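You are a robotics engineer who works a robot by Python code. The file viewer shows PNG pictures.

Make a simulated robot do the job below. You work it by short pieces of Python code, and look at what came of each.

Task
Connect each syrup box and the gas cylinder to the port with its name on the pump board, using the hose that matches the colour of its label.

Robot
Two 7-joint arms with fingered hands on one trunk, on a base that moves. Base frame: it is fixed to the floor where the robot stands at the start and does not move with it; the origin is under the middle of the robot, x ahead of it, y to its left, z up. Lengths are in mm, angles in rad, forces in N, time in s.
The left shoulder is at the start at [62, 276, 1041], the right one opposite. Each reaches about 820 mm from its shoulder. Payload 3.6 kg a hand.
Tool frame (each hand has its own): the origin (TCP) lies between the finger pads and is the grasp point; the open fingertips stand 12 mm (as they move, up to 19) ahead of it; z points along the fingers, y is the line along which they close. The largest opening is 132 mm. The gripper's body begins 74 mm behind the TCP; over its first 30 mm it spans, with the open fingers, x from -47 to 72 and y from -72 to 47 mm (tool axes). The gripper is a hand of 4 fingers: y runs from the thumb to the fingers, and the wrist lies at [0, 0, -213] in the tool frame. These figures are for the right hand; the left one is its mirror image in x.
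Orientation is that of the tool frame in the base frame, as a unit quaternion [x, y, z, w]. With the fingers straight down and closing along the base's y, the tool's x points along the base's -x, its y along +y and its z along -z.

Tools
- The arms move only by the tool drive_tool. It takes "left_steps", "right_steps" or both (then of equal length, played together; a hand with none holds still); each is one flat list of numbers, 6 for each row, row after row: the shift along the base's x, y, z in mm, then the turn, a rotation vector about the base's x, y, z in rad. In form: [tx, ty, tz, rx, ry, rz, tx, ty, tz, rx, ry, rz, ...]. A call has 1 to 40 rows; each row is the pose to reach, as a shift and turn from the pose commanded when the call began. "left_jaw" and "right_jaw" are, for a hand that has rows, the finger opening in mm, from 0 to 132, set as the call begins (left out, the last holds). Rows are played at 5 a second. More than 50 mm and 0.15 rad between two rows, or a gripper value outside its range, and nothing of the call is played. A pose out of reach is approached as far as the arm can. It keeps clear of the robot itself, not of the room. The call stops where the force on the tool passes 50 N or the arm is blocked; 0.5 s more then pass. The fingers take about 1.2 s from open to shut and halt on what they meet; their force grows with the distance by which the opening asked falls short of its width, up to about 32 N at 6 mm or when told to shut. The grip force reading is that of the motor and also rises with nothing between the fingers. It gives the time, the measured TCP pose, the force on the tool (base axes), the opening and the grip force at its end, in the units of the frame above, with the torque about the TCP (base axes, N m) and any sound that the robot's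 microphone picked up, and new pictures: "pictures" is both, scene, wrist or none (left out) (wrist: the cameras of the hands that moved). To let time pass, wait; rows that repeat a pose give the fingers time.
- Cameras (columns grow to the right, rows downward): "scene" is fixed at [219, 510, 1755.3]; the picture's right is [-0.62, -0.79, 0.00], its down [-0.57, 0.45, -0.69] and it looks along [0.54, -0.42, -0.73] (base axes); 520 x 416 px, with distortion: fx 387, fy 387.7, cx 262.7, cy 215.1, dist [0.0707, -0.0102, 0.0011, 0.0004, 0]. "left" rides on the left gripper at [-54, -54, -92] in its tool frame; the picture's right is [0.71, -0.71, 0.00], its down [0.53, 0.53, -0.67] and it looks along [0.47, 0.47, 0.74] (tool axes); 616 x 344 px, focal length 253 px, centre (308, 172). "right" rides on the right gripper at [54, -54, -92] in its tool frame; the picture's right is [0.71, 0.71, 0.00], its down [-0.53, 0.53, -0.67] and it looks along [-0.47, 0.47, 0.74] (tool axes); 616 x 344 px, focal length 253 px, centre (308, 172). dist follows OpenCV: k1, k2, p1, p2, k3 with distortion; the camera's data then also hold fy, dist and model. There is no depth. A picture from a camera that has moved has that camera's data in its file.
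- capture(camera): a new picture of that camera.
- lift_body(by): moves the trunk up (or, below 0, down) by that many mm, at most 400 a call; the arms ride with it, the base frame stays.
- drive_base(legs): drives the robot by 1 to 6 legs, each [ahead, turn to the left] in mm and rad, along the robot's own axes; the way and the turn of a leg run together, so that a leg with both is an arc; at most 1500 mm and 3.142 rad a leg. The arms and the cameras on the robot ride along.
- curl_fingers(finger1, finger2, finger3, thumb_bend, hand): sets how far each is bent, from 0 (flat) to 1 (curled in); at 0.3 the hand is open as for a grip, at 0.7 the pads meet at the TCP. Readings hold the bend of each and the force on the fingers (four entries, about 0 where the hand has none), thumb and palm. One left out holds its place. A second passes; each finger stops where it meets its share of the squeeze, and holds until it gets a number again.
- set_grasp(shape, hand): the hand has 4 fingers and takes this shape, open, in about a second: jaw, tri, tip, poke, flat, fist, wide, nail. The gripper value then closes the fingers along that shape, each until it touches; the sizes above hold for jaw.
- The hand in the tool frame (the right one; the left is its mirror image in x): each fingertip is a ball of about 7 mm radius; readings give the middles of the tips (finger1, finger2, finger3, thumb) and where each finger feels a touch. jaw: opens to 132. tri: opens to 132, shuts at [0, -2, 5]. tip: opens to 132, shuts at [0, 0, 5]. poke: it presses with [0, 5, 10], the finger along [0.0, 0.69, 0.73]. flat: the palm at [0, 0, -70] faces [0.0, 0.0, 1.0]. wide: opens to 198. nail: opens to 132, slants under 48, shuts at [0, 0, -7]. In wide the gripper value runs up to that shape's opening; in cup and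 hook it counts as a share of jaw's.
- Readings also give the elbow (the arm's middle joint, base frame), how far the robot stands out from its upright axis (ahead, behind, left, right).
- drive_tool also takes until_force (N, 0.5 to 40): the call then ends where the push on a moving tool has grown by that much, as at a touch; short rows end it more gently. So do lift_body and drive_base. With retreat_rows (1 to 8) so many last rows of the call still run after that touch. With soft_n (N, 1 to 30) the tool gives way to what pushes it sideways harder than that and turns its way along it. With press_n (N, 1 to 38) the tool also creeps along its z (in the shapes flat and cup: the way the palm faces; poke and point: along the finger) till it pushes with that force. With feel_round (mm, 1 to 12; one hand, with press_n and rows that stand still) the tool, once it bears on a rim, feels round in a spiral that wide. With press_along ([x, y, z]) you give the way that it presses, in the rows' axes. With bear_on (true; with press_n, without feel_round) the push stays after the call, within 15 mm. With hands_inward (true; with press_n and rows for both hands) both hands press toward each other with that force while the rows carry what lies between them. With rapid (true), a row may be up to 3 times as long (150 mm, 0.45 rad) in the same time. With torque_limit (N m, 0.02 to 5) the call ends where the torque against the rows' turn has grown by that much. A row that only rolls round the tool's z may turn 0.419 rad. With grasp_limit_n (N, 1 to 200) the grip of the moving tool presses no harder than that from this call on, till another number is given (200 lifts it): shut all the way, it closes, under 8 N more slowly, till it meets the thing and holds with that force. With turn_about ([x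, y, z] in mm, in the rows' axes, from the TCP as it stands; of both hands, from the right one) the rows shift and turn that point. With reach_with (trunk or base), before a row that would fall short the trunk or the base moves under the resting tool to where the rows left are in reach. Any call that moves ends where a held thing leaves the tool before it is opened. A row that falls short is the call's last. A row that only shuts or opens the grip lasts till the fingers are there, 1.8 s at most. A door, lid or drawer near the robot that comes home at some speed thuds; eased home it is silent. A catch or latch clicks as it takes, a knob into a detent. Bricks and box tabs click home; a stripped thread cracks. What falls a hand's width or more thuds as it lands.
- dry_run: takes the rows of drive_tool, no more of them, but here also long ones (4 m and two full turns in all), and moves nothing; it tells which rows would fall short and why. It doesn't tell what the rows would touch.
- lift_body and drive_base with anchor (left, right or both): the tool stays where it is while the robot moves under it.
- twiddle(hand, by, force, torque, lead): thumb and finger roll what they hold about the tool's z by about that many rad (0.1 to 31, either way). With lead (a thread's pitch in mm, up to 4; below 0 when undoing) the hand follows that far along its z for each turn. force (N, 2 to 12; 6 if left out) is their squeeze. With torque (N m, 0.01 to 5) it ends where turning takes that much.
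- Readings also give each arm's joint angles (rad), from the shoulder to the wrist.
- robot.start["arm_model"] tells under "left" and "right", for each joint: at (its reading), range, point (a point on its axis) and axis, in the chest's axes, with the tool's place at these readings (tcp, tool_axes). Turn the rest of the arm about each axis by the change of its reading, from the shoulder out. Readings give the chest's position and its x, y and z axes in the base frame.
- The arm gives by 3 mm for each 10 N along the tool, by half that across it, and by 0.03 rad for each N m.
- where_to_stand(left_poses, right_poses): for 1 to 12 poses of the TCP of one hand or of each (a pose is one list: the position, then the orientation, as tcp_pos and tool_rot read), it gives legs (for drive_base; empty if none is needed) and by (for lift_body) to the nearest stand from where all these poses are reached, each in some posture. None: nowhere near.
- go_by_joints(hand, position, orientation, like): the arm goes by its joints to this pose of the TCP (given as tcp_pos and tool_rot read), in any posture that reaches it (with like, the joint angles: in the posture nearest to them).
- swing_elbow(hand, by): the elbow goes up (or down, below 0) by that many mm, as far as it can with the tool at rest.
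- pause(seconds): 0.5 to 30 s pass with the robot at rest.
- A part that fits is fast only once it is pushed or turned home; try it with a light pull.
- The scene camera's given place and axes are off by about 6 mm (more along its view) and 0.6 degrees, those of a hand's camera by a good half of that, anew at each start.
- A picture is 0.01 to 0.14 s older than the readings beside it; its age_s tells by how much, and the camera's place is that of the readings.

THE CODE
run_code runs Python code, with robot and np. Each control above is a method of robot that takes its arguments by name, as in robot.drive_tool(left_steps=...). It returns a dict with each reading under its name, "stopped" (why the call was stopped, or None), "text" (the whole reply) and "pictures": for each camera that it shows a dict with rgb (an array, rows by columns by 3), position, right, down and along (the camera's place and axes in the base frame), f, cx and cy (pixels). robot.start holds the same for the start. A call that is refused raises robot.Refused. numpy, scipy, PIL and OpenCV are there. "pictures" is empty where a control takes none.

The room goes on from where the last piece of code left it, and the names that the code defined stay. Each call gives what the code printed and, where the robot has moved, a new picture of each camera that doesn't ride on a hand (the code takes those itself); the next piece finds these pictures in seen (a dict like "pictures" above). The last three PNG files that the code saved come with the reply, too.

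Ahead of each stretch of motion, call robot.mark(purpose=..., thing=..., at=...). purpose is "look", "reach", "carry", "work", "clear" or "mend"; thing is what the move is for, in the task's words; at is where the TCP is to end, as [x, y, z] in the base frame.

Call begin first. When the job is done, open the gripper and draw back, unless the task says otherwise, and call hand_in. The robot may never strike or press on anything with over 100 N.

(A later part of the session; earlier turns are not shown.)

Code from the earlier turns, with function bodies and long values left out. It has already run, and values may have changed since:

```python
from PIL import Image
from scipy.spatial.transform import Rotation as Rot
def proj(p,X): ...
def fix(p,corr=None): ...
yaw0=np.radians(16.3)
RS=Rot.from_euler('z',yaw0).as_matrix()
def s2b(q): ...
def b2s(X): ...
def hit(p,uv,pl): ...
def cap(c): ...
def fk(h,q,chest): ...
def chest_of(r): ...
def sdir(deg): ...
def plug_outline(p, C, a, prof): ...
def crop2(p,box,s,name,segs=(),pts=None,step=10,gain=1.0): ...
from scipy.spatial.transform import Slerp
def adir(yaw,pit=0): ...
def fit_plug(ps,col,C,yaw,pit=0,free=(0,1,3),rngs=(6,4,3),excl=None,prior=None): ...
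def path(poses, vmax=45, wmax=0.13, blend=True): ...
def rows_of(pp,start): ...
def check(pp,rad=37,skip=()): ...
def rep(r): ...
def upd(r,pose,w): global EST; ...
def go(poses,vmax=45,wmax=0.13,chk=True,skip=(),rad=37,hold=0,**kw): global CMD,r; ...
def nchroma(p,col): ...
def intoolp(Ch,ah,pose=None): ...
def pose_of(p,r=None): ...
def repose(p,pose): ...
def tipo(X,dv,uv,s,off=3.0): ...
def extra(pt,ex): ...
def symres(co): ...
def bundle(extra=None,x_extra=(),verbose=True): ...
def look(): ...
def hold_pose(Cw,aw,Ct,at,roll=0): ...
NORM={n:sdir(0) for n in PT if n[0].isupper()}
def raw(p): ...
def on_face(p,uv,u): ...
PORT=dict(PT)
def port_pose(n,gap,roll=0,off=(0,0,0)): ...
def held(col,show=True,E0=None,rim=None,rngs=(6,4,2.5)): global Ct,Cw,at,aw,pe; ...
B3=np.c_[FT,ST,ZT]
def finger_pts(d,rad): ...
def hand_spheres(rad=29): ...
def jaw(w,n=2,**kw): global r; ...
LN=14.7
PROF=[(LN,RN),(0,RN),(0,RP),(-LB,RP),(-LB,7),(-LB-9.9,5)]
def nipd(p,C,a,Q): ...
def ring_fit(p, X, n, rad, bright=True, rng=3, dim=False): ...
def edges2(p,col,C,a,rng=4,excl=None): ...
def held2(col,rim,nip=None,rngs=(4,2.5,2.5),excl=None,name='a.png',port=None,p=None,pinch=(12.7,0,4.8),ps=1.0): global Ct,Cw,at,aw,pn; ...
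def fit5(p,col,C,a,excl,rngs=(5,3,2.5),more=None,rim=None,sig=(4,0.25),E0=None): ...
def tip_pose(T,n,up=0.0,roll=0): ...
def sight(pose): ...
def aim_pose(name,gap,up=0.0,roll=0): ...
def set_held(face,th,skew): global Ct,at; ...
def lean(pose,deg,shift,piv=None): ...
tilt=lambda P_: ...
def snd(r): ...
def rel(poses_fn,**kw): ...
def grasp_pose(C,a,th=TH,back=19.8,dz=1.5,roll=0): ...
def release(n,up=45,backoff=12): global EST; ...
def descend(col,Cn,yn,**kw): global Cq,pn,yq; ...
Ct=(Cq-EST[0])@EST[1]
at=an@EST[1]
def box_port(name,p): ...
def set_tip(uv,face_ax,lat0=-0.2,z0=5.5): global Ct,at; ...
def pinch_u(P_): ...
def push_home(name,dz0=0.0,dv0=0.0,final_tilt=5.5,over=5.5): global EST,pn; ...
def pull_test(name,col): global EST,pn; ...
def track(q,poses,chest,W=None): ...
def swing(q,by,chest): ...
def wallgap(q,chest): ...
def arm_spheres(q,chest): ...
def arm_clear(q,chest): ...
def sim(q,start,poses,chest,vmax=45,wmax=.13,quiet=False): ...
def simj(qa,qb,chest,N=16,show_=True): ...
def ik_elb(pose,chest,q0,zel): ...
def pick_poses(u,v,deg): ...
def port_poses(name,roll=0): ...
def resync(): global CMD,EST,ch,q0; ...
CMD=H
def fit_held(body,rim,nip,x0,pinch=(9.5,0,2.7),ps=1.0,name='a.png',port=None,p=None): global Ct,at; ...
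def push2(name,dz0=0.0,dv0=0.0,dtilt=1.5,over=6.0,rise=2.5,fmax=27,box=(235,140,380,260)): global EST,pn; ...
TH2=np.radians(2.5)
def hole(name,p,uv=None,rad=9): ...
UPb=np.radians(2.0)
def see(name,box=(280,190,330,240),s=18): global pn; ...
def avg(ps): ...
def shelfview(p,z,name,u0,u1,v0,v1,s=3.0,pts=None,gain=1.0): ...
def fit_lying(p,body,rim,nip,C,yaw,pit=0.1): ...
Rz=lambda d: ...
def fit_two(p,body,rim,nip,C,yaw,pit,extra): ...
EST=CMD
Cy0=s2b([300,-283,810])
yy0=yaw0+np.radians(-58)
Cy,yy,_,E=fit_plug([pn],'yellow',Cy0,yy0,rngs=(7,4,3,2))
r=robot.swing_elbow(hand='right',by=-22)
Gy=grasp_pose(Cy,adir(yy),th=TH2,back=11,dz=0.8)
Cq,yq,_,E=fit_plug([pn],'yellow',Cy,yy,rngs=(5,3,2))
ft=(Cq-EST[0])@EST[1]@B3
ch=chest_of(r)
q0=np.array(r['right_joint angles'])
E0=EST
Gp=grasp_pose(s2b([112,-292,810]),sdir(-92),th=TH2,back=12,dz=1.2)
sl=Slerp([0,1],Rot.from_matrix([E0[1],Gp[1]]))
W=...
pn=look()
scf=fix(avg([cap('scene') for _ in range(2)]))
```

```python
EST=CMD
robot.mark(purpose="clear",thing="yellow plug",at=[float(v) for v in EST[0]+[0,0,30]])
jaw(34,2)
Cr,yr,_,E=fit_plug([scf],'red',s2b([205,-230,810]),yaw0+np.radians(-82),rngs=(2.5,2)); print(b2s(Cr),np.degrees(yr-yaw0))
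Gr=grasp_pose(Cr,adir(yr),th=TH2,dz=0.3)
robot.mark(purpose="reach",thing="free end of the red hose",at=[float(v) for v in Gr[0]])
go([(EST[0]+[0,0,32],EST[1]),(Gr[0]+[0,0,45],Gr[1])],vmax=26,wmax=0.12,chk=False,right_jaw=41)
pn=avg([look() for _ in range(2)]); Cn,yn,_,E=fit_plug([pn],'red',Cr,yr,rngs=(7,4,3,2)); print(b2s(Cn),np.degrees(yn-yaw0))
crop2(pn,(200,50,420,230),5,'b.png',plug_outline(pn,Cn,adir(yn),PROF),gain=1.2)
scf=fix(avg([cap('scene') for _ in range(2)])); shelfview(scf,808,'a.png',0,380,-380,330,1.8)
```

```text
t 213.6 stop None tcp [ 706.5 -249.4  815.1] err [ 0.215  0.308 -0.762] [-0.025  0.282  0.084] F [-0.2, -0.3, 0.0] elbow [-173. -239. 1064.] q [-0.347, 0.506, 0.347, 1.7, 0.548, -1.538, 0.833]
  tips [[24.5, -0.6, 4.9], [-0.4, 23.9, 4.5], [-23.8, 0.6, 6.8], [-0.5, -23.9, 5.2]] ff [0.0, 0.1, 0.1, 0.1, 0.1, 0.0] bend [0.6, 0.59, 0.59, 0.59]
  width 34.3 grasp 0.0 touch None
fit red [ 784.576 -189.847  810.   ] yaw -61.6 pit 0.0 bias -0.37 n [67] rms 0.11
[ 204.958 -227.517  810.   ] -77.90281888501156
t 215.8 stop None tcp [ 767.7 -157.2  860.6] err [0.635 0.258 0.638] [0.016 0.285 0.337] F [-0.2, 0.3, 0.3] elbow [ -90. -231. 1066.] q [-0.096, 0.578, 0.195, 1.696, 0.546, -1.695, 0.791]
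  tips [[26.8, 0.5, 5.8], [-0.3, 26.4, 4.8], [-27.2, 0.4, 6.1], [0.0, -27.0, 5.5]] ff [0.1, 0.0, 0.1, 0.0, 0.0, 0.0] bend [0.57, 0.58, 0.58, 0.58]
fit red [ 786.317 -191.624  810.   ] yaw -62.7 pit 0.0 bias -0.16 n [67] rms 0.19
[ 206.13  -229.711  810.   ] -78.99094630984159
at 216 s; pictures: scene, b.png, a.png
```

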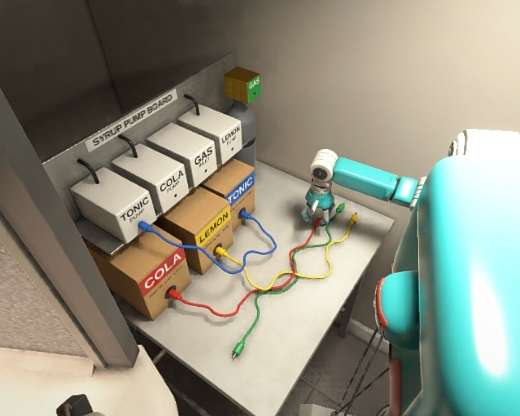

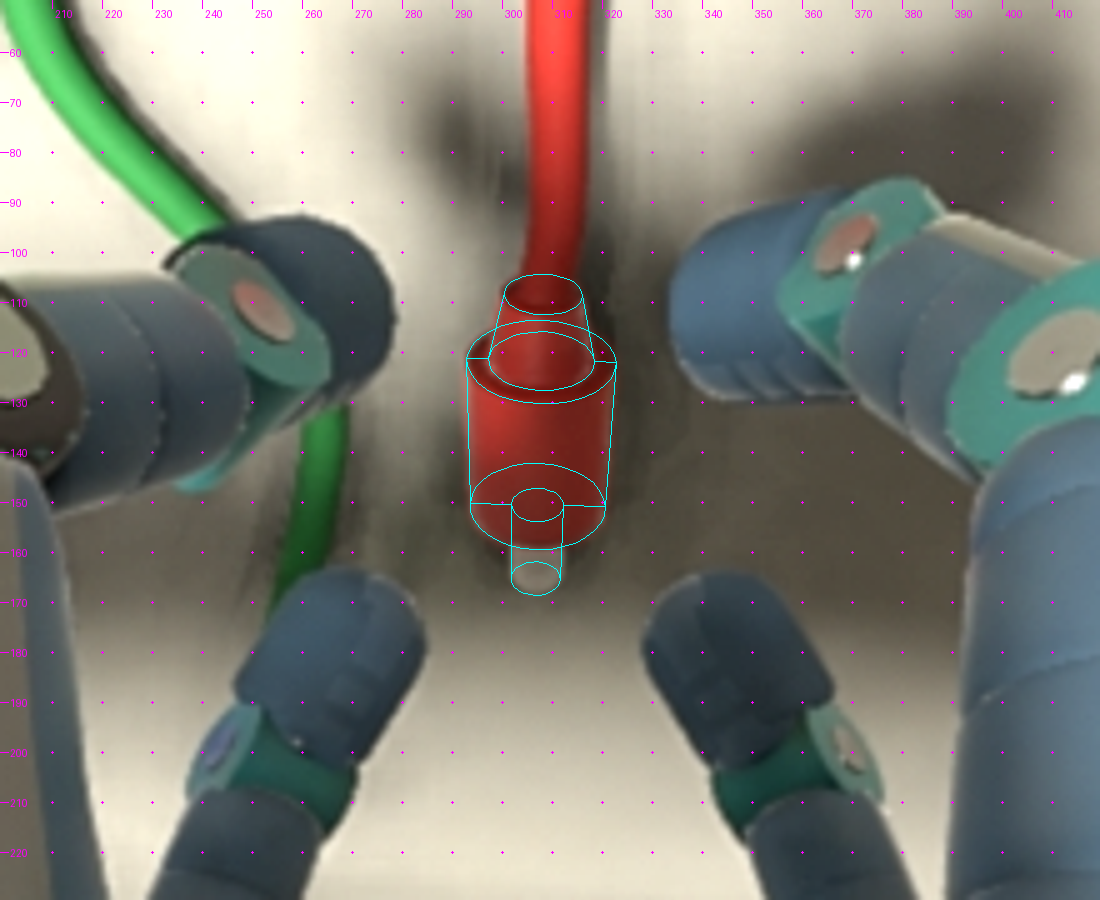

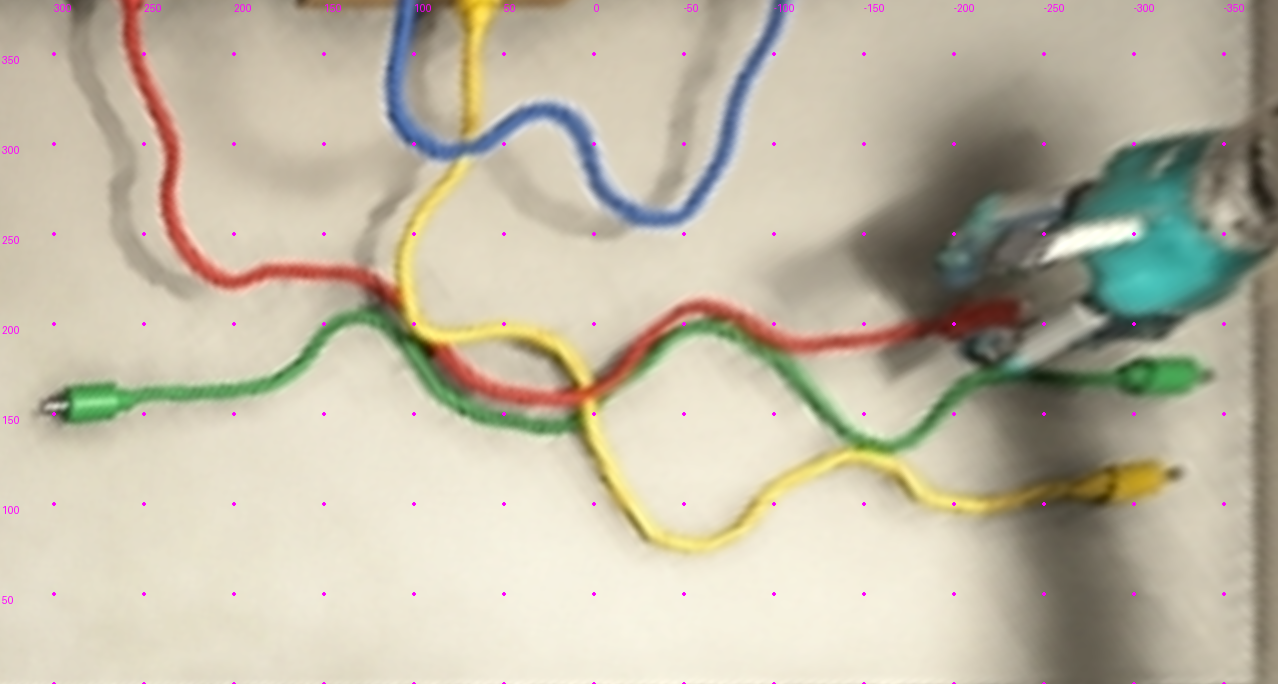

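```python
TH3=np.radians(2.2)
descend('red',Cn,yn,th=TH3,dz=-0.1,back=20.3); print(r.get('right_touch'))
ft=(Cq-EST[0])@EST[1]@B3
if not r['stopped'] and abs(ft[1])<1.8 and 35.8<ft[0]<39:
    jaw(0,3,grasp_limit_n=24); pn=look(); set_held([37,-0.5,4.0],-1,0); Cw,aw=EST[0]+EST[1]@Ct,EST[1]@at
    crop2(pn,(275,150,340,230),10,'b.png',plug_outline(pn,Cw,aw,PROF),gain=1.9,step=5)
```

```text
t 218.0 stop None tcp [ 768.8 -156.1  814.6] err [-0.406  2.386 -0.051] [ 0.038 -0.252 -0.123] F [-0.7, 0.2, 1.1] elbow [ -91. -219. 1059.] q [-0.084, 0.534, 0.168, 1.55, 0.501, -1.553, 0.768]
  tips [[26.8, 0.5, 5.8], [-0.3, 26.4, 4.8], [-27.2, 0.4, 6.1], [0.0, -27.0, 5.5]] ff [0.6, 0.1, 0.0, 0.1, 0.0, 0.0] bend [0.58, 0.58, 0.58, 0.58]
fit red [ 786.691 -191.941  810.   ] yaw -61.7 pit 0.0 bias -0.12 n [66] rms 0.25
face in tool [37.886 -0.086  6.111] yaw err 1.0 meas-EST [-1.01   0.475 -1.12 ]
[[26.6, -4.5, 13.4], None, None, None]
t 220.1 stop None tcp [ 768.3 -156.8  814.4] err [-0.906  1.686 -0.251] [ 0.107 -0.35  -0.374] F [0.2, 1.4, 0.9] elbow [ -91. -219. 1059.] q [-0.084, 0.536, 0.168, 1.552, 0.503, -1.553, 0.768]
  tips [[11.2, -0.2, 6.4], [-0.2, 19.5, 4.1], [-18.6, 0.1, 3.7], [0.2, -8.2, 5.9]] ff [1.5, 27.5, 27.5, 0.0, 0.4, 0.0] bend [0.67, 0.63, 0.64, 0.7]
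  width 8.6 grasp 23.8 touch [[11.4, -4.3, 14.2], [-1.4, 16.7, 4.2], [-15.2, 2.5, 4.3], [1.6, -6.4, 10.8]]
at 220 s; pictures: scene, a.png, b.png
```

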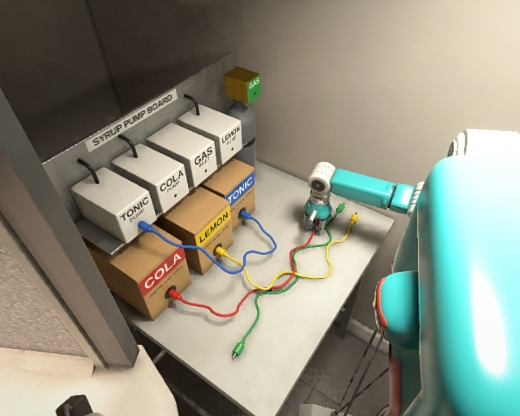

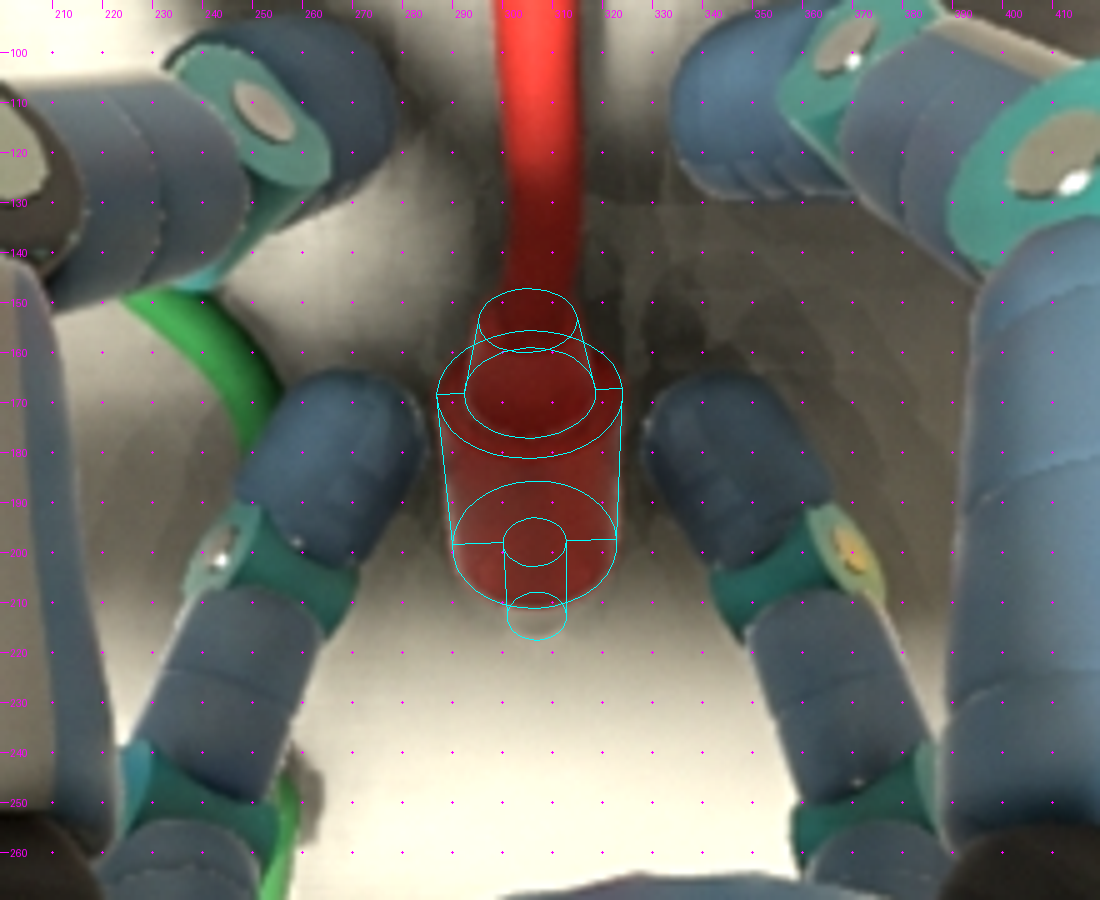

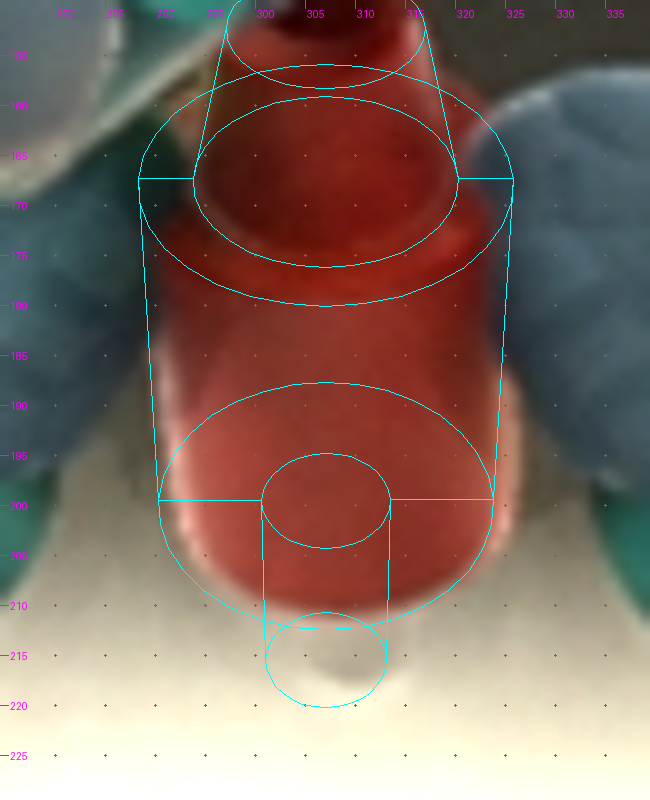

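```python
set_held([38.5,-0.8,4.5],0,-1)
n=NORM['COLApump']; PORT['COLApump']=s2b([459.3,132.2,1061.5]); RL=np.radians(8)
ch=chest_of(r); q0=np.array(r['right_joint angles'])
def standoff(name,RL,up=UPb,d=30):
    p0=tip_pose(PORT[name],NORM[name],up,RL); upv=-p0[1][:,2]; upv=upv-n*(upv@n); upv/=np.linalg.norm(upv)
    return (p0[0]-d*n+8*upv,p0[1]),(p0[0]+24*n,p0[1])
TP,TE=standoff('COLApump',RL)
sl=Slerp([0,1],Rot.from_matrix([EST[1],TP[1]]))
W=[(EST[0]+[0,0,45]+8*RS[:,1],EST[1]),(s2b([235,-110,945]),sl(0.3).as_matrix()),(s2b([275,10,1040]),sl(0.68).as_matrix()),(s2b([325,110,1073]),sl(0.95).as_matrix()),TP]
print(b2s(TP[0])); sim(q0,EST,W+[TE],ch); check(path([EST]+W),25)
print(robot.dry_run(right_steps=rows_of(W+[TE],EST))['text'][:100])
```

```text
[ 375.969  130.333 1072.001]
  rows 16 {} jmargin [1.07 0.88 2.2  0.65 2.   0.   2.21] err 5.5 q end [ 1.12  0.47 -0.36  0.74  0.82 -1.66 -0.23] elbow [ 165.  -26. 1242.]
rows 15 {'shelf': (24.5, 'sph', 25, 'row', 0), 'pumps': (41.5, 'sph', 13, 'row', 14)}
every row is in reach
right fingertips at the last pose, as now bent (base frame): [[890.0, 225.0, 1
at 222 s; pictures: scene
```

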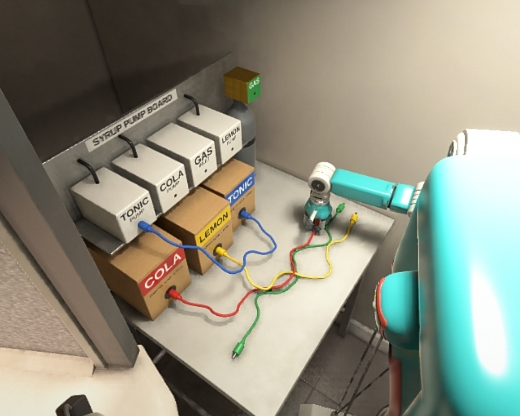

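```python
robot.mark(purpose="carry",thing="red hose plug to the COLA pump",at=[float(v) for v in TP[0]])
go(W,vmax=32,wmax=0.11,rad=25); print(r['right_grasp_force'],r.get('right_touch'))
def look2():
    global pn
    pn=avg([look() for _ in range(3)]); q=dict(pn); q['rgb']=255*(pn['rgb']/255)**0.6; return q
q=look2(); crop2(q,(280,155,335,245),12,'a.png',step=5)
scf=fix(avg([cap('scene') for _ in range(2)])); Image.fromarray(scf['rgb']).crop((110,130,380,400)).resize((1080,1080),Image.BICUBIC).save('c.png')
```

```text
rows 18 {'shelf': (19.5, 'sph', 25, 'row', 0), 'pumps': (41.5, 'sph', 13, 'row', 17)}
t 225.9 stop None tcp [ 847.4  203.1 1072.6] err [-0.877  1.484  0.599] [ 0.171  0.084 -0.43 ] F [-0.3, 0.5, 0.5] elbow [ 159.  -97. 1231.] q [1.009, 0.682, -0.62, 1.216, 1.129, -1.679, 0.099]
  tips [[10.4, 0.0, 6.3], [-0.6, 17.8, 3.4], [-18.6, 0.1, 3.7], [0.3, -9.1, 6.8]] ff [0.0, 29.4, 30.6, 0.0, 0.1, 0.1] bend [0.68, 0.64, 0.64, 0.7]
23.9 [None, [-1.5, 15.7, 4.7], [-16.5, 1.5, 3.9], None]
at 226 s; pictures: scene, a.png, c.png
```

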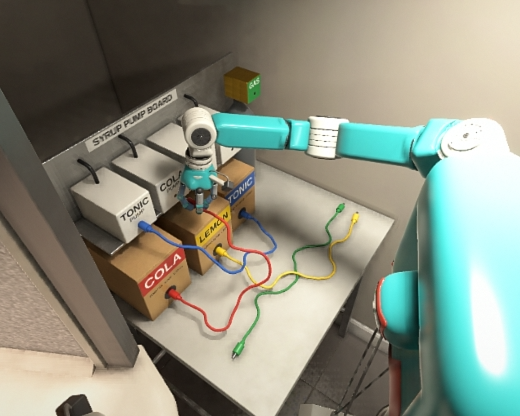

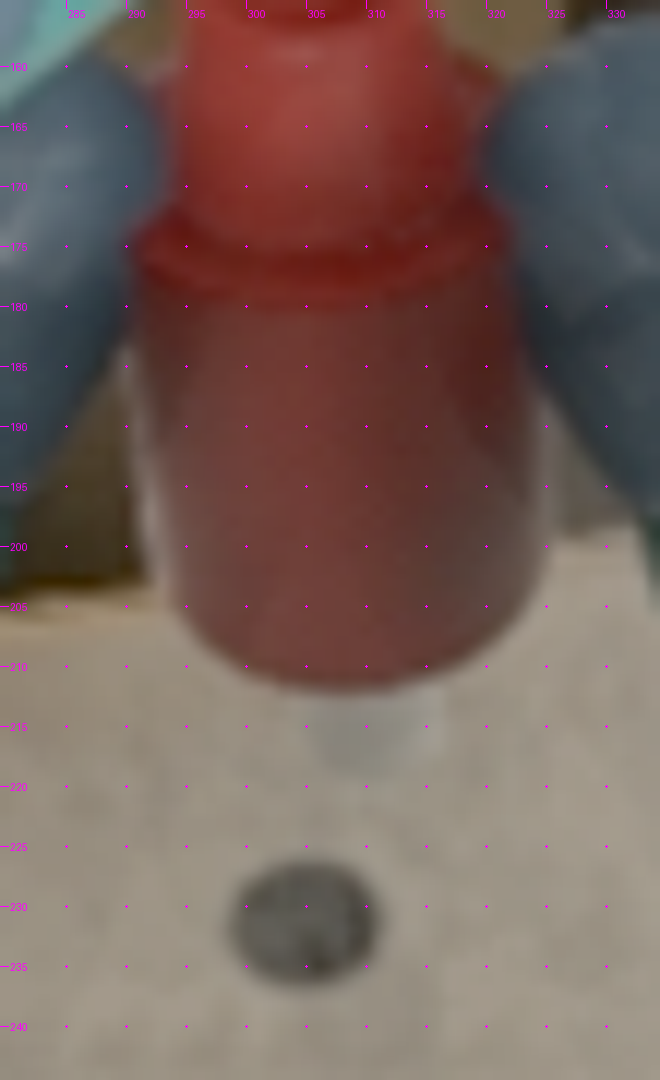

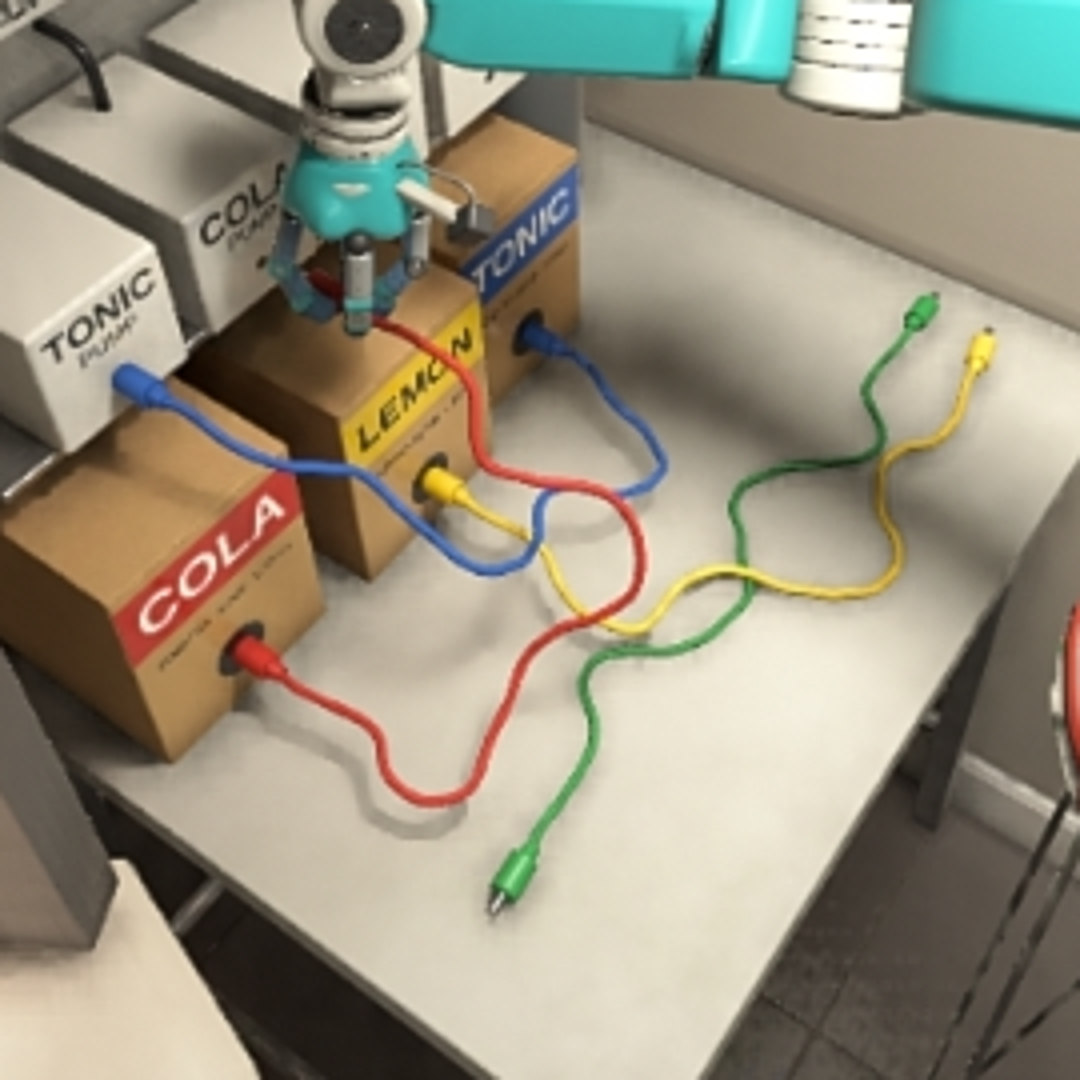

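```python
body=[(308,212.3),(301,211.3),(315,211),(295.5,207.3),(321,207.3),(292.3,200),(325,200),(291,190),(324.8,190)]
fit_held(body,[(306,180.2),(298,179.3),(314,179.3)],[(310.2,219.3),(304.2,214.5),(316.5,214.3)],[37,-1,4,0,-0.04,0],pinch=(12.7,0,4.3),port='COLApump')
Xh,uvh=hole('COLApump',pn,uv=(305,231.5))
for nm in ('GASinlet','TONICpump'):
    print(nm,proj(pn,PORT[nm]))
Xg,uvg=hole('GASinlet',pn,rad=12)
```

```text
face [37.31 -1.53  4.51] theta -0.4 skew -3.6 bias -0.21 res [ 0.2  0.4  0.1 -0.1 -0.2 -0.  -0.3 -0.2 -0.3  0.2  0.3  0.4 -0.2  0.1  0.5  0.2 -0.1]
dir [0.998 0.039 0.048] tip [ 427.892  133.108 1069.961] tip px [310.197 214.901]
hole px [305.162 231.565] [304.975 231.48 ] r 4.62 [ 459.3    130.333 1061.441] [ 459.3    130.206 1061.349]
GASinlet [136.857 252.699]
TONICpump [457.708 213.04 ]
hole px [136.328 254.517] [136.223 254.474] r 4.54 [ 459.16   11.57 1062.1 ] [ 459.16    11.487 1062.055]
at 226 s; pictures: a.png
```

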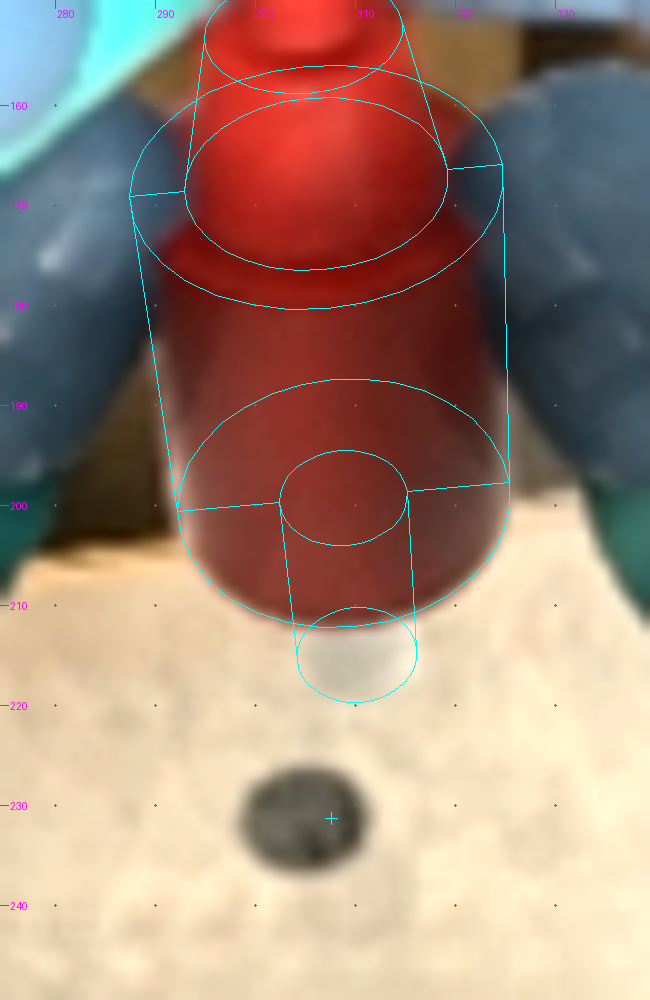

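```python
def soften(skew):
    global Ct,at
    T=Ct+LN*at; d=at@B3; th=np.arctan2(d[2],d[0]); sk=np.radians(skew)
    at=B3@np.array([np.cos(th)*np.cos(sk),np.sin(sk),np.sin(th)*np.cos(sk)]); Ct=T-LN*at
soften(-1.8)
PORT['COLApump']=s2b([459.6,130.6,1061.1]); UPr=np.radians(3.0)
robot.mark(purpose="work",thing="push the red plug into the COLA pump port",at=[float(v) for v in tip_pose(PORT['COLApump']+LN*n,n,UPr,RL)[0]])
go([aim_pose('COLApump',5,UPr,RL)],vmax=8,wmax=0.04,chk=False,until_force=3); print(r['right_grasp_force'],r.get('right_touch'))
see('COLApump',box=(285,190,335,240))
```

```text
t 227.8 stop None tcp [ 873.9  207.2 1065.8] err [-0.238 -0.261 -0.781] [ 0.048 -0.205  0.39 ] F [0.9, 0.8, 0.5] elbow [ 166.  -77. 1241.] q [1.056, 0.649, -0.634, 1.056, 1.108, -1.63, 0.002]
  tips [[10.4, 0.0, 6.3], [-0.6, 17.8, 3.4], [-18.6, 0.1, 3.7], [0.3, -9.1, 6.8]] ff [0.0, 29.5, 30.6, 0.0, 0.0, 0.0] bend [0.68, 0.64, 0.64, 0.7]
24.0 [None, [-2.2, 16.0, 3.9], [-15.9, 1.9, 4.8], None]
meas-EST [-0.154 -0.626 -0.476]
tip [ 454.554  130.176 1064.593] px [310.197 214.901] port px [310.171 215.053]
at 228 s; pictures: scene, a.png
```

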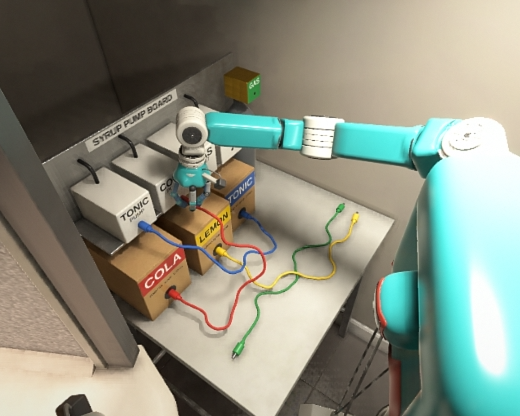

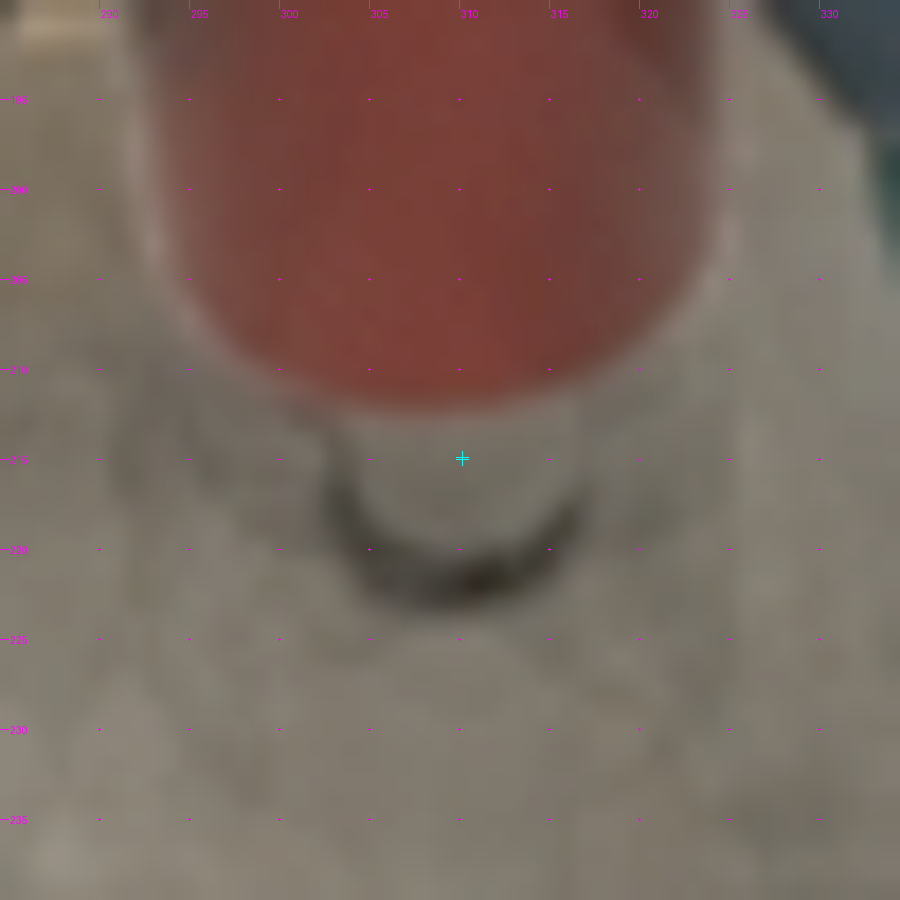

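```python
PORT['COLApump']=hit(pn,(309.6,217.3),(PORT['COLApump'],n)); print(b2s(PORT['COLApump']))
go([aim_pose('COLApump',3,UPr,RL),aim_pose('COLApump',-0.3,UPr,RL)],vmax=1.8,wmax=.02,until_force=2.5,chk=False); print(r['right_grasp_force'],r.get('right_touch'))
see('COLApump',box=(285,190,335,240),s=12); print('tilt',tilt(EST))
if not r['stopped']: push2('COLApump',dtilt=2.5,over=7.0,rise=1.8)
```

```text
[ 459.6    129.972 1062.801]
t 229.5 stop None tcp [ 878.7  209.7 1064.8] err [-0.568  0.897  0.315] [ 0.048 -0.205  0.39 ] F [-0.1, -0.1, 0.8] elbow [ 171.  -73. 1243.] q [1.072, 0.637, -0.637, 1.011, 1.105, -1.618, -0.023]
  tips [[10.4, 0.0, 6.3], [-0.6, 17.8, 3.4], [-18.6, 0.1, 3.7], [0.3, -9.1, 6.8]] ff [0.0, 29.4, 30.5, 0.0, 0.0, 0.1] bend [0.68, 0.64, 0.64, 0.7]
23.9 [None, [-2.4, 16.5, 4.3], [-16.5, 2.5, 4.0], None]
meas-EST [-0.182  0.191  0.09 ]
tip [ 459.856  130.205 1062.662] px [310.197 214.901] port px [309.857 214.887]
tilt 2.5713749504390613
t 230.9 stop None tcp [ 882.3  211.  1061.9] err [-0.956  0.872 -2.633] [ 0.073 -0.072  0.45 ] F [-1.7, 0.1, -1.0] elbow [ 164.  -72. 1241.] q [1.08, 0.628, -0.641, 0.976, 1.105, -1.609, -0.044]
  tips [[10.4, 0.0, 6.3], [-0.6, 17.8, 3.4], [-17.8, 0.2, 4.3], [0.3, -9.1, 6.8]] ff [0.0, 31.4, 31.6, 0.1, 0.0, 0.0] bend [0.68, 0.64, 0.63, 0.7]
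F shelf [-1.604  0.573 -1.   ]
level by 3.04743942533014 1.1229720420045588
t 233.4 stop None tcp [ 892.6  214.7 1066.3] err [-6.632 -1.358 -2.517] [-0.364  0.9   -0.031] F [-15.4, -6.7, -5.8] elbow [ 173.  -61. 1247.] q [1.108, 0.611, -0.648, 0.918, 1.082, -1.581, -0.061]
  tips [[10.4, 0.0, 6.3], [-0.6, 17.8, 3.4], [-17.8, 0.2, 4.3], [0.3, -9.1, 6.8]] ff [0.0, 37.6, 36.5, 0.1, 0.0, 0.0] bend [0.68, 0.64, 0.63, 0.7]
   heard snap
['heard: snap']
F shelf [-16.661  -2.108  -5.8  ] [None, [-2.1, 16.2, 3.6], [-16.1, 2.3, 5.2], None]
tilt 4.095745099478674 face gap -0.04715947654399638 meas-CMD [-6.836 -0.189 -2.702]
at 233 s; pictures: scene, a.png, b.png
```

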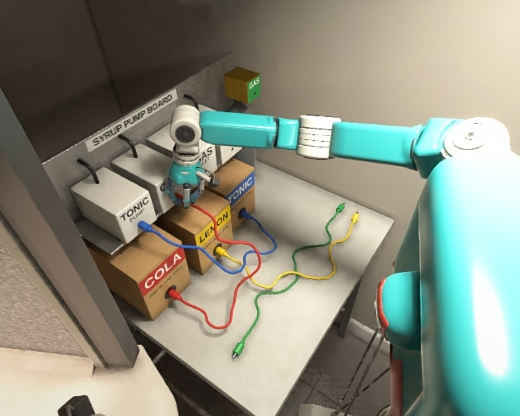

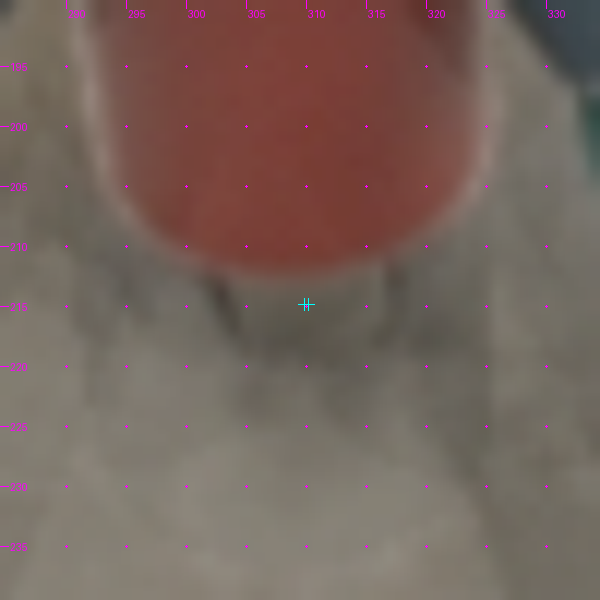

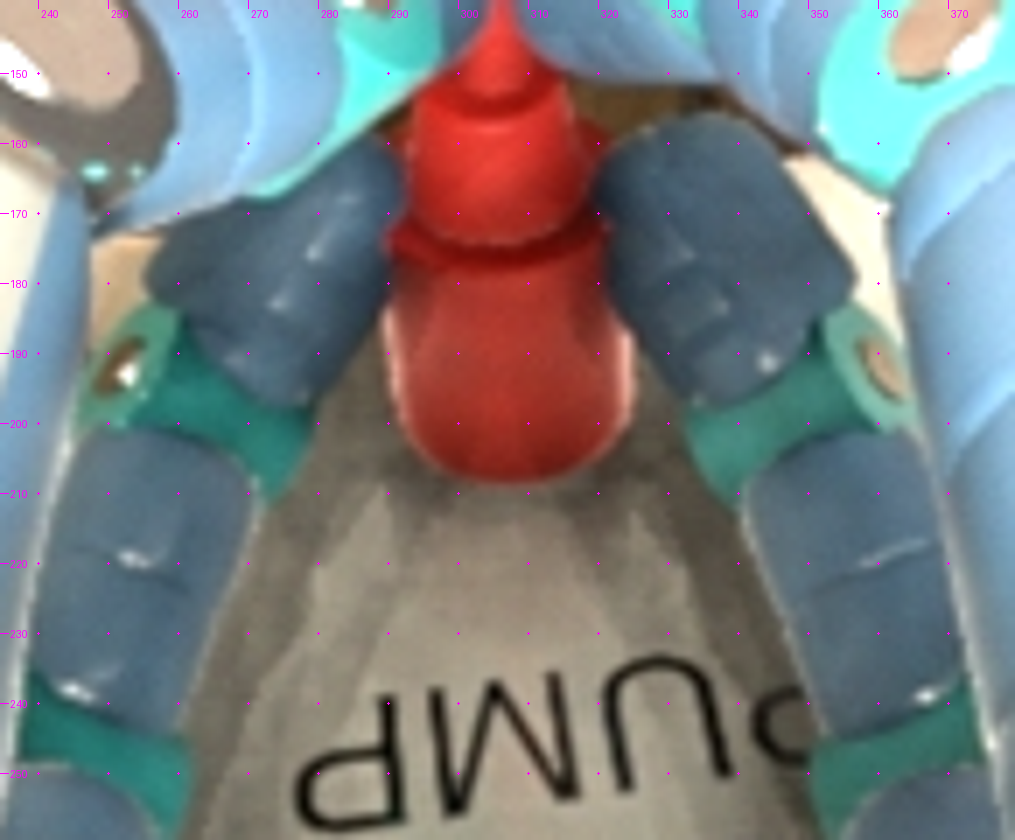

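```python
pull_test('COLApump','red'); print(r.get('right_touch'))
scf=fix(avg([cap('scene') for _ in range(3)])); ch=chest_of(r); q0=np.array(r['right_joint angles'])
Cy,yy,_,E=fit_plug([scf],'yellow',s2b([116,-308,810]),yaw0+np.radians(-80),rngs=(3,2.5,2)); print(b2s(Cy),np.degrees(yy-yaw0))
Gy=grasp_pose(Cy,adir(yy),th=TH3,dz=-0.1,back=20.3); pre=(Gy[0]+[0,0,50],Gy[1])
upv=-CMD[1][:,2]; A1=(CMD[0]-9*n+3*upv,CMD[1]); A2=(CMD[0]-22*n+42*upv,CMD[1]); sl=Slerp([0,1],Rot.from_matrix([A2[1],pre[1]]))
for m1,m2 in [((350,0,1090),(260,-170,950)),((350,-20,1070),(280,-200,930))]:
    W=[A1,A2,(s2b(m1),sl(0.2).as_matrix()),(s2b(m2),sl(0.65).as_matrix()),pre]
    qq=sim(q0,CMD,W+[Gy],ch); check(path([CMD]+W),37)
shelfview(scf,808,'a.png',0,380,-380,380,1.7)
```

```text
t 234.9 stop None tcp [ 891.3  213.3 1065. ] err [ 2.757  0.368 -1.656] [-0.033  0.359 -0.318] F [4.4, 2.3, -1.5] elbow [ 169.  -68. 1247.] q [1.084, 0.63, -0.639, 0.986, 1.077, -1.585, -0.024]
  tips [[10.4, 0.0, 6.3], [-0.6, 17.8, 3.4], [-19.4, 0.0, 5.3], [0.3, -9.1, 6.8]] ff [0.0, 27.6, 28.9, 0.0, 0.0, 0.0] bend [0.68, 0.64, 0.63, 0.7]
[]
pull F shelf [ 5.445  0.804 -2.67 ] face gap 1.3612437188037771
[None, [-1.2, 15.7, 3.4], [-15.8, 1.8, 4.7], None]
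fit yellow [ 718.423 -295.941  810.   ] yaw -61.9 pit 0.0 bias -0.18 n [66] rms 0.11
[ 111.687 -310.779  810.   ] -78.24508642177128
  rows 18 {'wall': (-46, 2, 15)} jmargin [0.66 1.08 1.94 0.66 1.68 0.27 1.95] err 0.0 q end [-0.46  1.05 -0.14  1.7   0.94 -1.09  1.01] elbow [-134. -341. 1177.]
rows 16 {'shelf': (51.3, 'sph', 10, 'row', 15), 'pumps': (10.9, 'sph', 13, 'row', 0), 'wall': (51.7, 'sph', 5, 'row', 15)}
  rows 18 {'wall': (-46, 2, 15)} jmargin [0.66 1.08 1.94 0.7  1.68 0.29 1.96] err 0.0 q end [-0.45  1.06 -0.15  1.7   0.95 -1.08  1.02] elbow [-132. -343. 1180.]
rows 17 {'shelf': (51.3, 'sph', 10, 'row', 16), 'tonic': (53.8, 'sph', 15, 'row', 7), 'pumps': (10.5, 'sph', 13, 'row', 0), 'wall': (51.7, 'sph', 5, 'row', 16)}
at 235 s; pictures: scene, b.png, a.png
```

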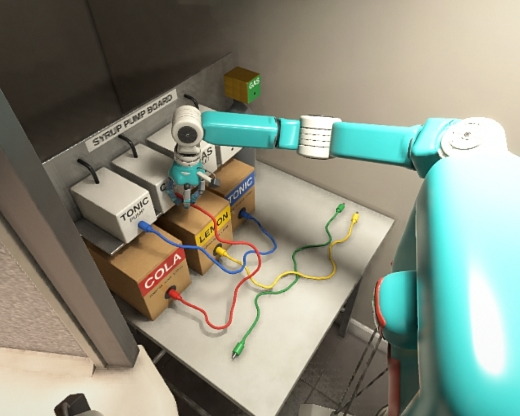

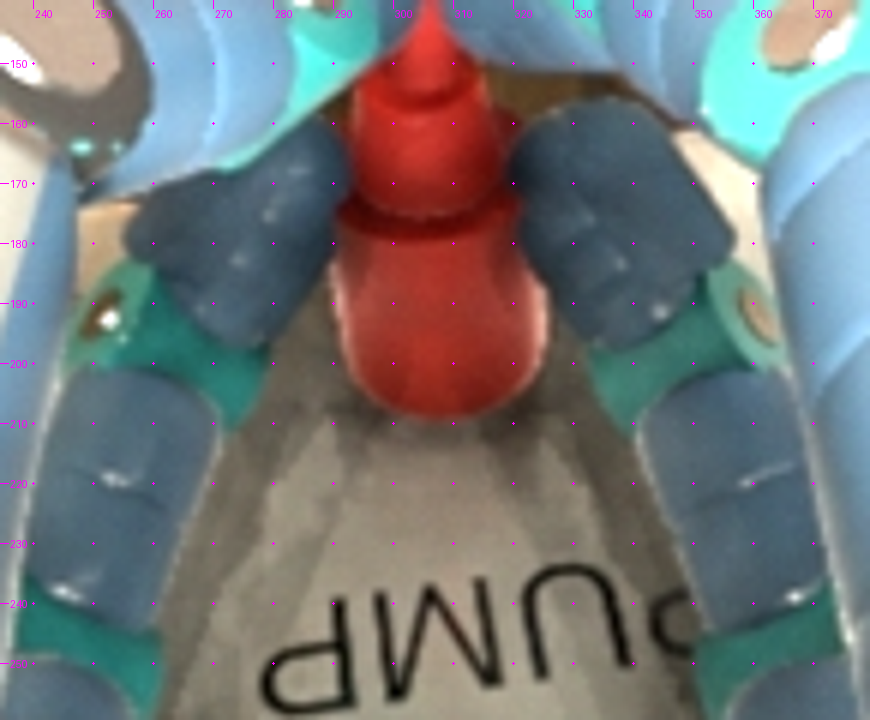

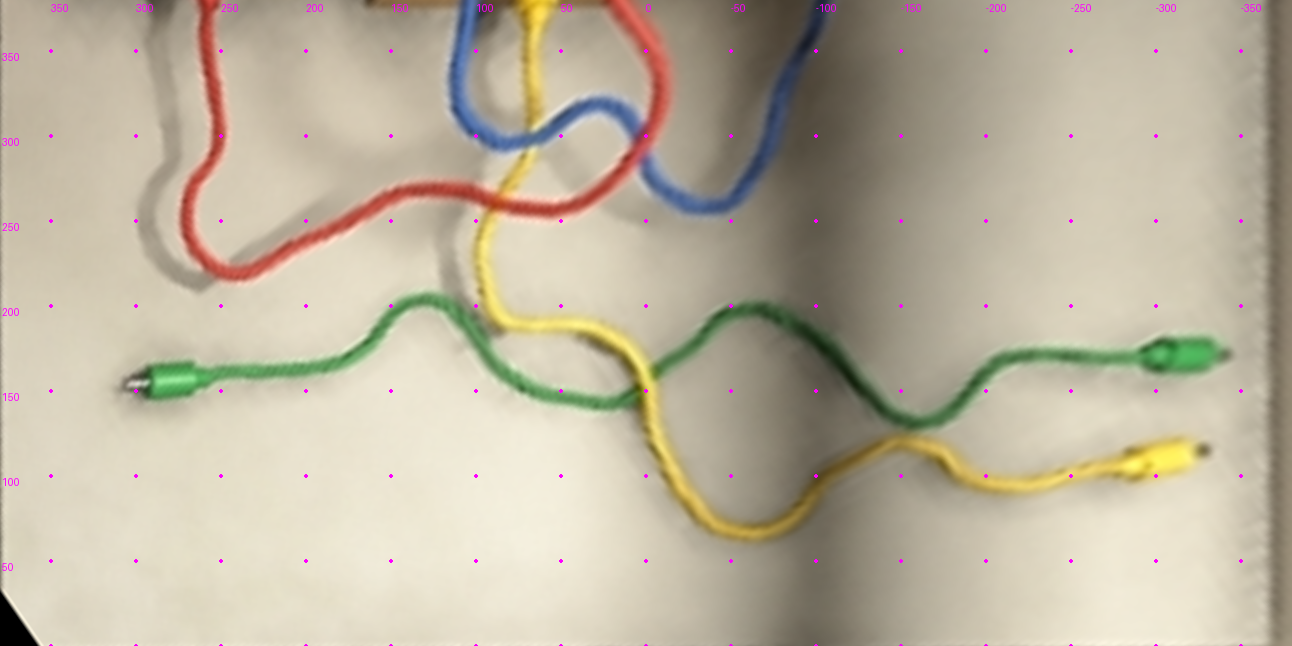

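```python
H=(Gy[0]+[0,0,60],Gy[1]); qH=ik_elb(H,ch,np.array([-0.35,0.46,0.47,1.9,0.5,-1.75,0.6]),1058); print(qH.round(2),b2s(fk('right',qH,ch)[2][3]).round(),wallgap(qH,ch))
for A3 in [(s2b([385,105,1118]),sl(0.03).as_matrix()),(s2b([365,40,1115]),sl(0.12).as_matrix())]:
    qa=sim(q0,CMD,[A1,A2,A3],ch); simj(qa,qH,ch,N=17)
```

```text
[-0.36  0.43  0.54  1.88  0.53 -1.75  0.49] [-183. -227. 1058.] 51.699441486377225
  rows 4 {} jmargin [1.91 1.07 1.94 1.07 1.72 0.27 2.85] err 0.0 q end [ 1.02  0.77 -0.57  1.31  1.14 -1.74  0.15] elbow [ 166. -116. 1247.]
  joint path {'wall': (52.0, 6, 16), 'h_lemon': (13.7, 15, 6), 'h_tonic': (48.6, 13, 8), 'h_pumps': (34.3, 14, 0), 'h_wall': (51.7, 5, 16)}
[[ 385.  105. 1118.]
 [ 367.   91. 1072.]
 [ 348.   68. 1030.]
 [ 326.   34.  991.]
 [ 300.  -10.  954.]
 [ 268.  -64.  922.]
 [ 225. -128.  895.]
 [ 171. -199.  878.]
 [ 104. -274.  875.]]
  rows 6 {} jmargin [1.91 1.07 1.94 1.02 1.68 0.24 2.74] err 0.0 q end [ 0.88  0.91 -0.49  1.49  1.18 -1.77  0.26] elbow [ 145. -174. 1238.]
  joint path {'wall': (52.0, 6, 16), 'h_lemon': (30.4, 15, 6), 'h_tonic': (52.3, 15, 6), 'h_pumps': (47.8, 13, 0), 'h_wall': (51.7, 5, 16)}
[[ 365.   40. 1115.]
 [ 351.   31. 1075.]
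 [ 335.   14. 1038.]
 [ 315.  -12. 1002.]
 [ 292.  -48.  967.]
 [ 261.  -94.  935.]
 [ 221. -148.  907.]
 [ 169. -209.  886.]
 [ 104. -274.  875.]]
at 235 s; pictures: none, as the robot has not moved
```

```python
EST=CMD
robot.mark(purpose="clear",thing="the seated red plug",at=[float(v) for v in A3[0]])
jaw(32,2)
go([A1,A2,A3],vmax=26,wmax=0.1,chk=False,right_jaw=43)
robot.mark(purpose="reach",thing="free end of the yellow hose",at=[float(v) for v in Gy[0]])
def goj(H,qH):
    global r,CMD,ch,q0
    r=robot.go_by_joints(hand='right',position=[float(v) for v in H[0]],orientation=[float(v) for v in Rot.from_matrix(H[1]).as_quat()],like=[float(v) for v in qH])
    CMD=H; rep(r); upd(r,H,0.5); ch=chest_of(r); q0=np.array(r['right_joint angles'])
goj(H,qH)
pn=avg([look() for _ in range(2)]); Cn,yn,_,E=fit_plug([pn],'yellow',Cy,yy,rngs=(7,4,3,2)); print(b2s(Cn),np.degrees(yn-yaw0))
crop2(pn,(200,50,420,230),5,'b.png',plug_outline(pn,Cn,adir(yn),PROF),gain=1.2)
```

```text
t 237.1 stop None tcp [ 890.9  212.8 1064.7] err [ 2.357 -0.132 -1.956] [ 0.017  0.099 -0.227] F [-2.1, -0.3, 0.0] elbow [ 171.  -69. 1240.] q [1.084, 0.628, -0.641, 0.981, 1.075, -1.581, -0.031]
  tips [[23.7, 0.2, 5.2], [-0.1, 23.3, 5.2], [-22.9, 0.1, 5.1], [0.0, -23.2, 5.1]] ff [0.0, 2.4, 0.1, 0.0, 0.1, 0.0] bend [0.6, 0.6, 0.6, 0.6]
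  width 33.4 grasp 0.1 touch [None, [-5.5, 53.1, -33.1], None, None]
t 239.0 stop None tcp [ 863.3  111.4 1112.6] err [ 0.198 -0.436 -2.4  ] [ 0.123 -0.278 -0.158] F [-1.0, -0.3, 0.0] elbow [ 144. -172. 1237.] q [0.878, 0.908, -0.483, 1.485, 1.173, -1.773, 0.26]
  tips [[28.5, -0.1, 5.0], [0.2, 28.7, 4.8], [-27.9, -0.3, 5.6], [0.2, -28.4, 5.2]] ff [0.0, 0.0, 0.0, 0.0, 0.1, 0.0] bend [0.57, 0.57, 0.57, 0.56]
t 242.5 stop None tcp [ 701.5 -261.8  874.6] err [ 0.618  1.228 -0.051] [-0.242  0.133  0.107] F [-0.3, -0.1, 0.5] elbow [-181. -230. 1059.] q [-0.356, 0.443, 0.532, 1.883, 0.531, -1.751, 0.504]
  tips [[28.5, -0.1, 5.0], [0.2, 28.7, 4.8], [-27.9, -0.3, 5.6], [0.2, -28.4, 5.2]] ff [0.0, 0.0, 0.0, 0.0, 0.0, 0.0] bend [0.57, 0.57, 0.57, 0.56]
fit yellow [ 720.928 -296.813  810.   ] yaw -63.0 pit 0.0 bias -0.24 n [67] rms 0.20
[ 113.847 -312.319  810.   ] -79.29604540512558
at 242 s; pictures: scene, b.png
```

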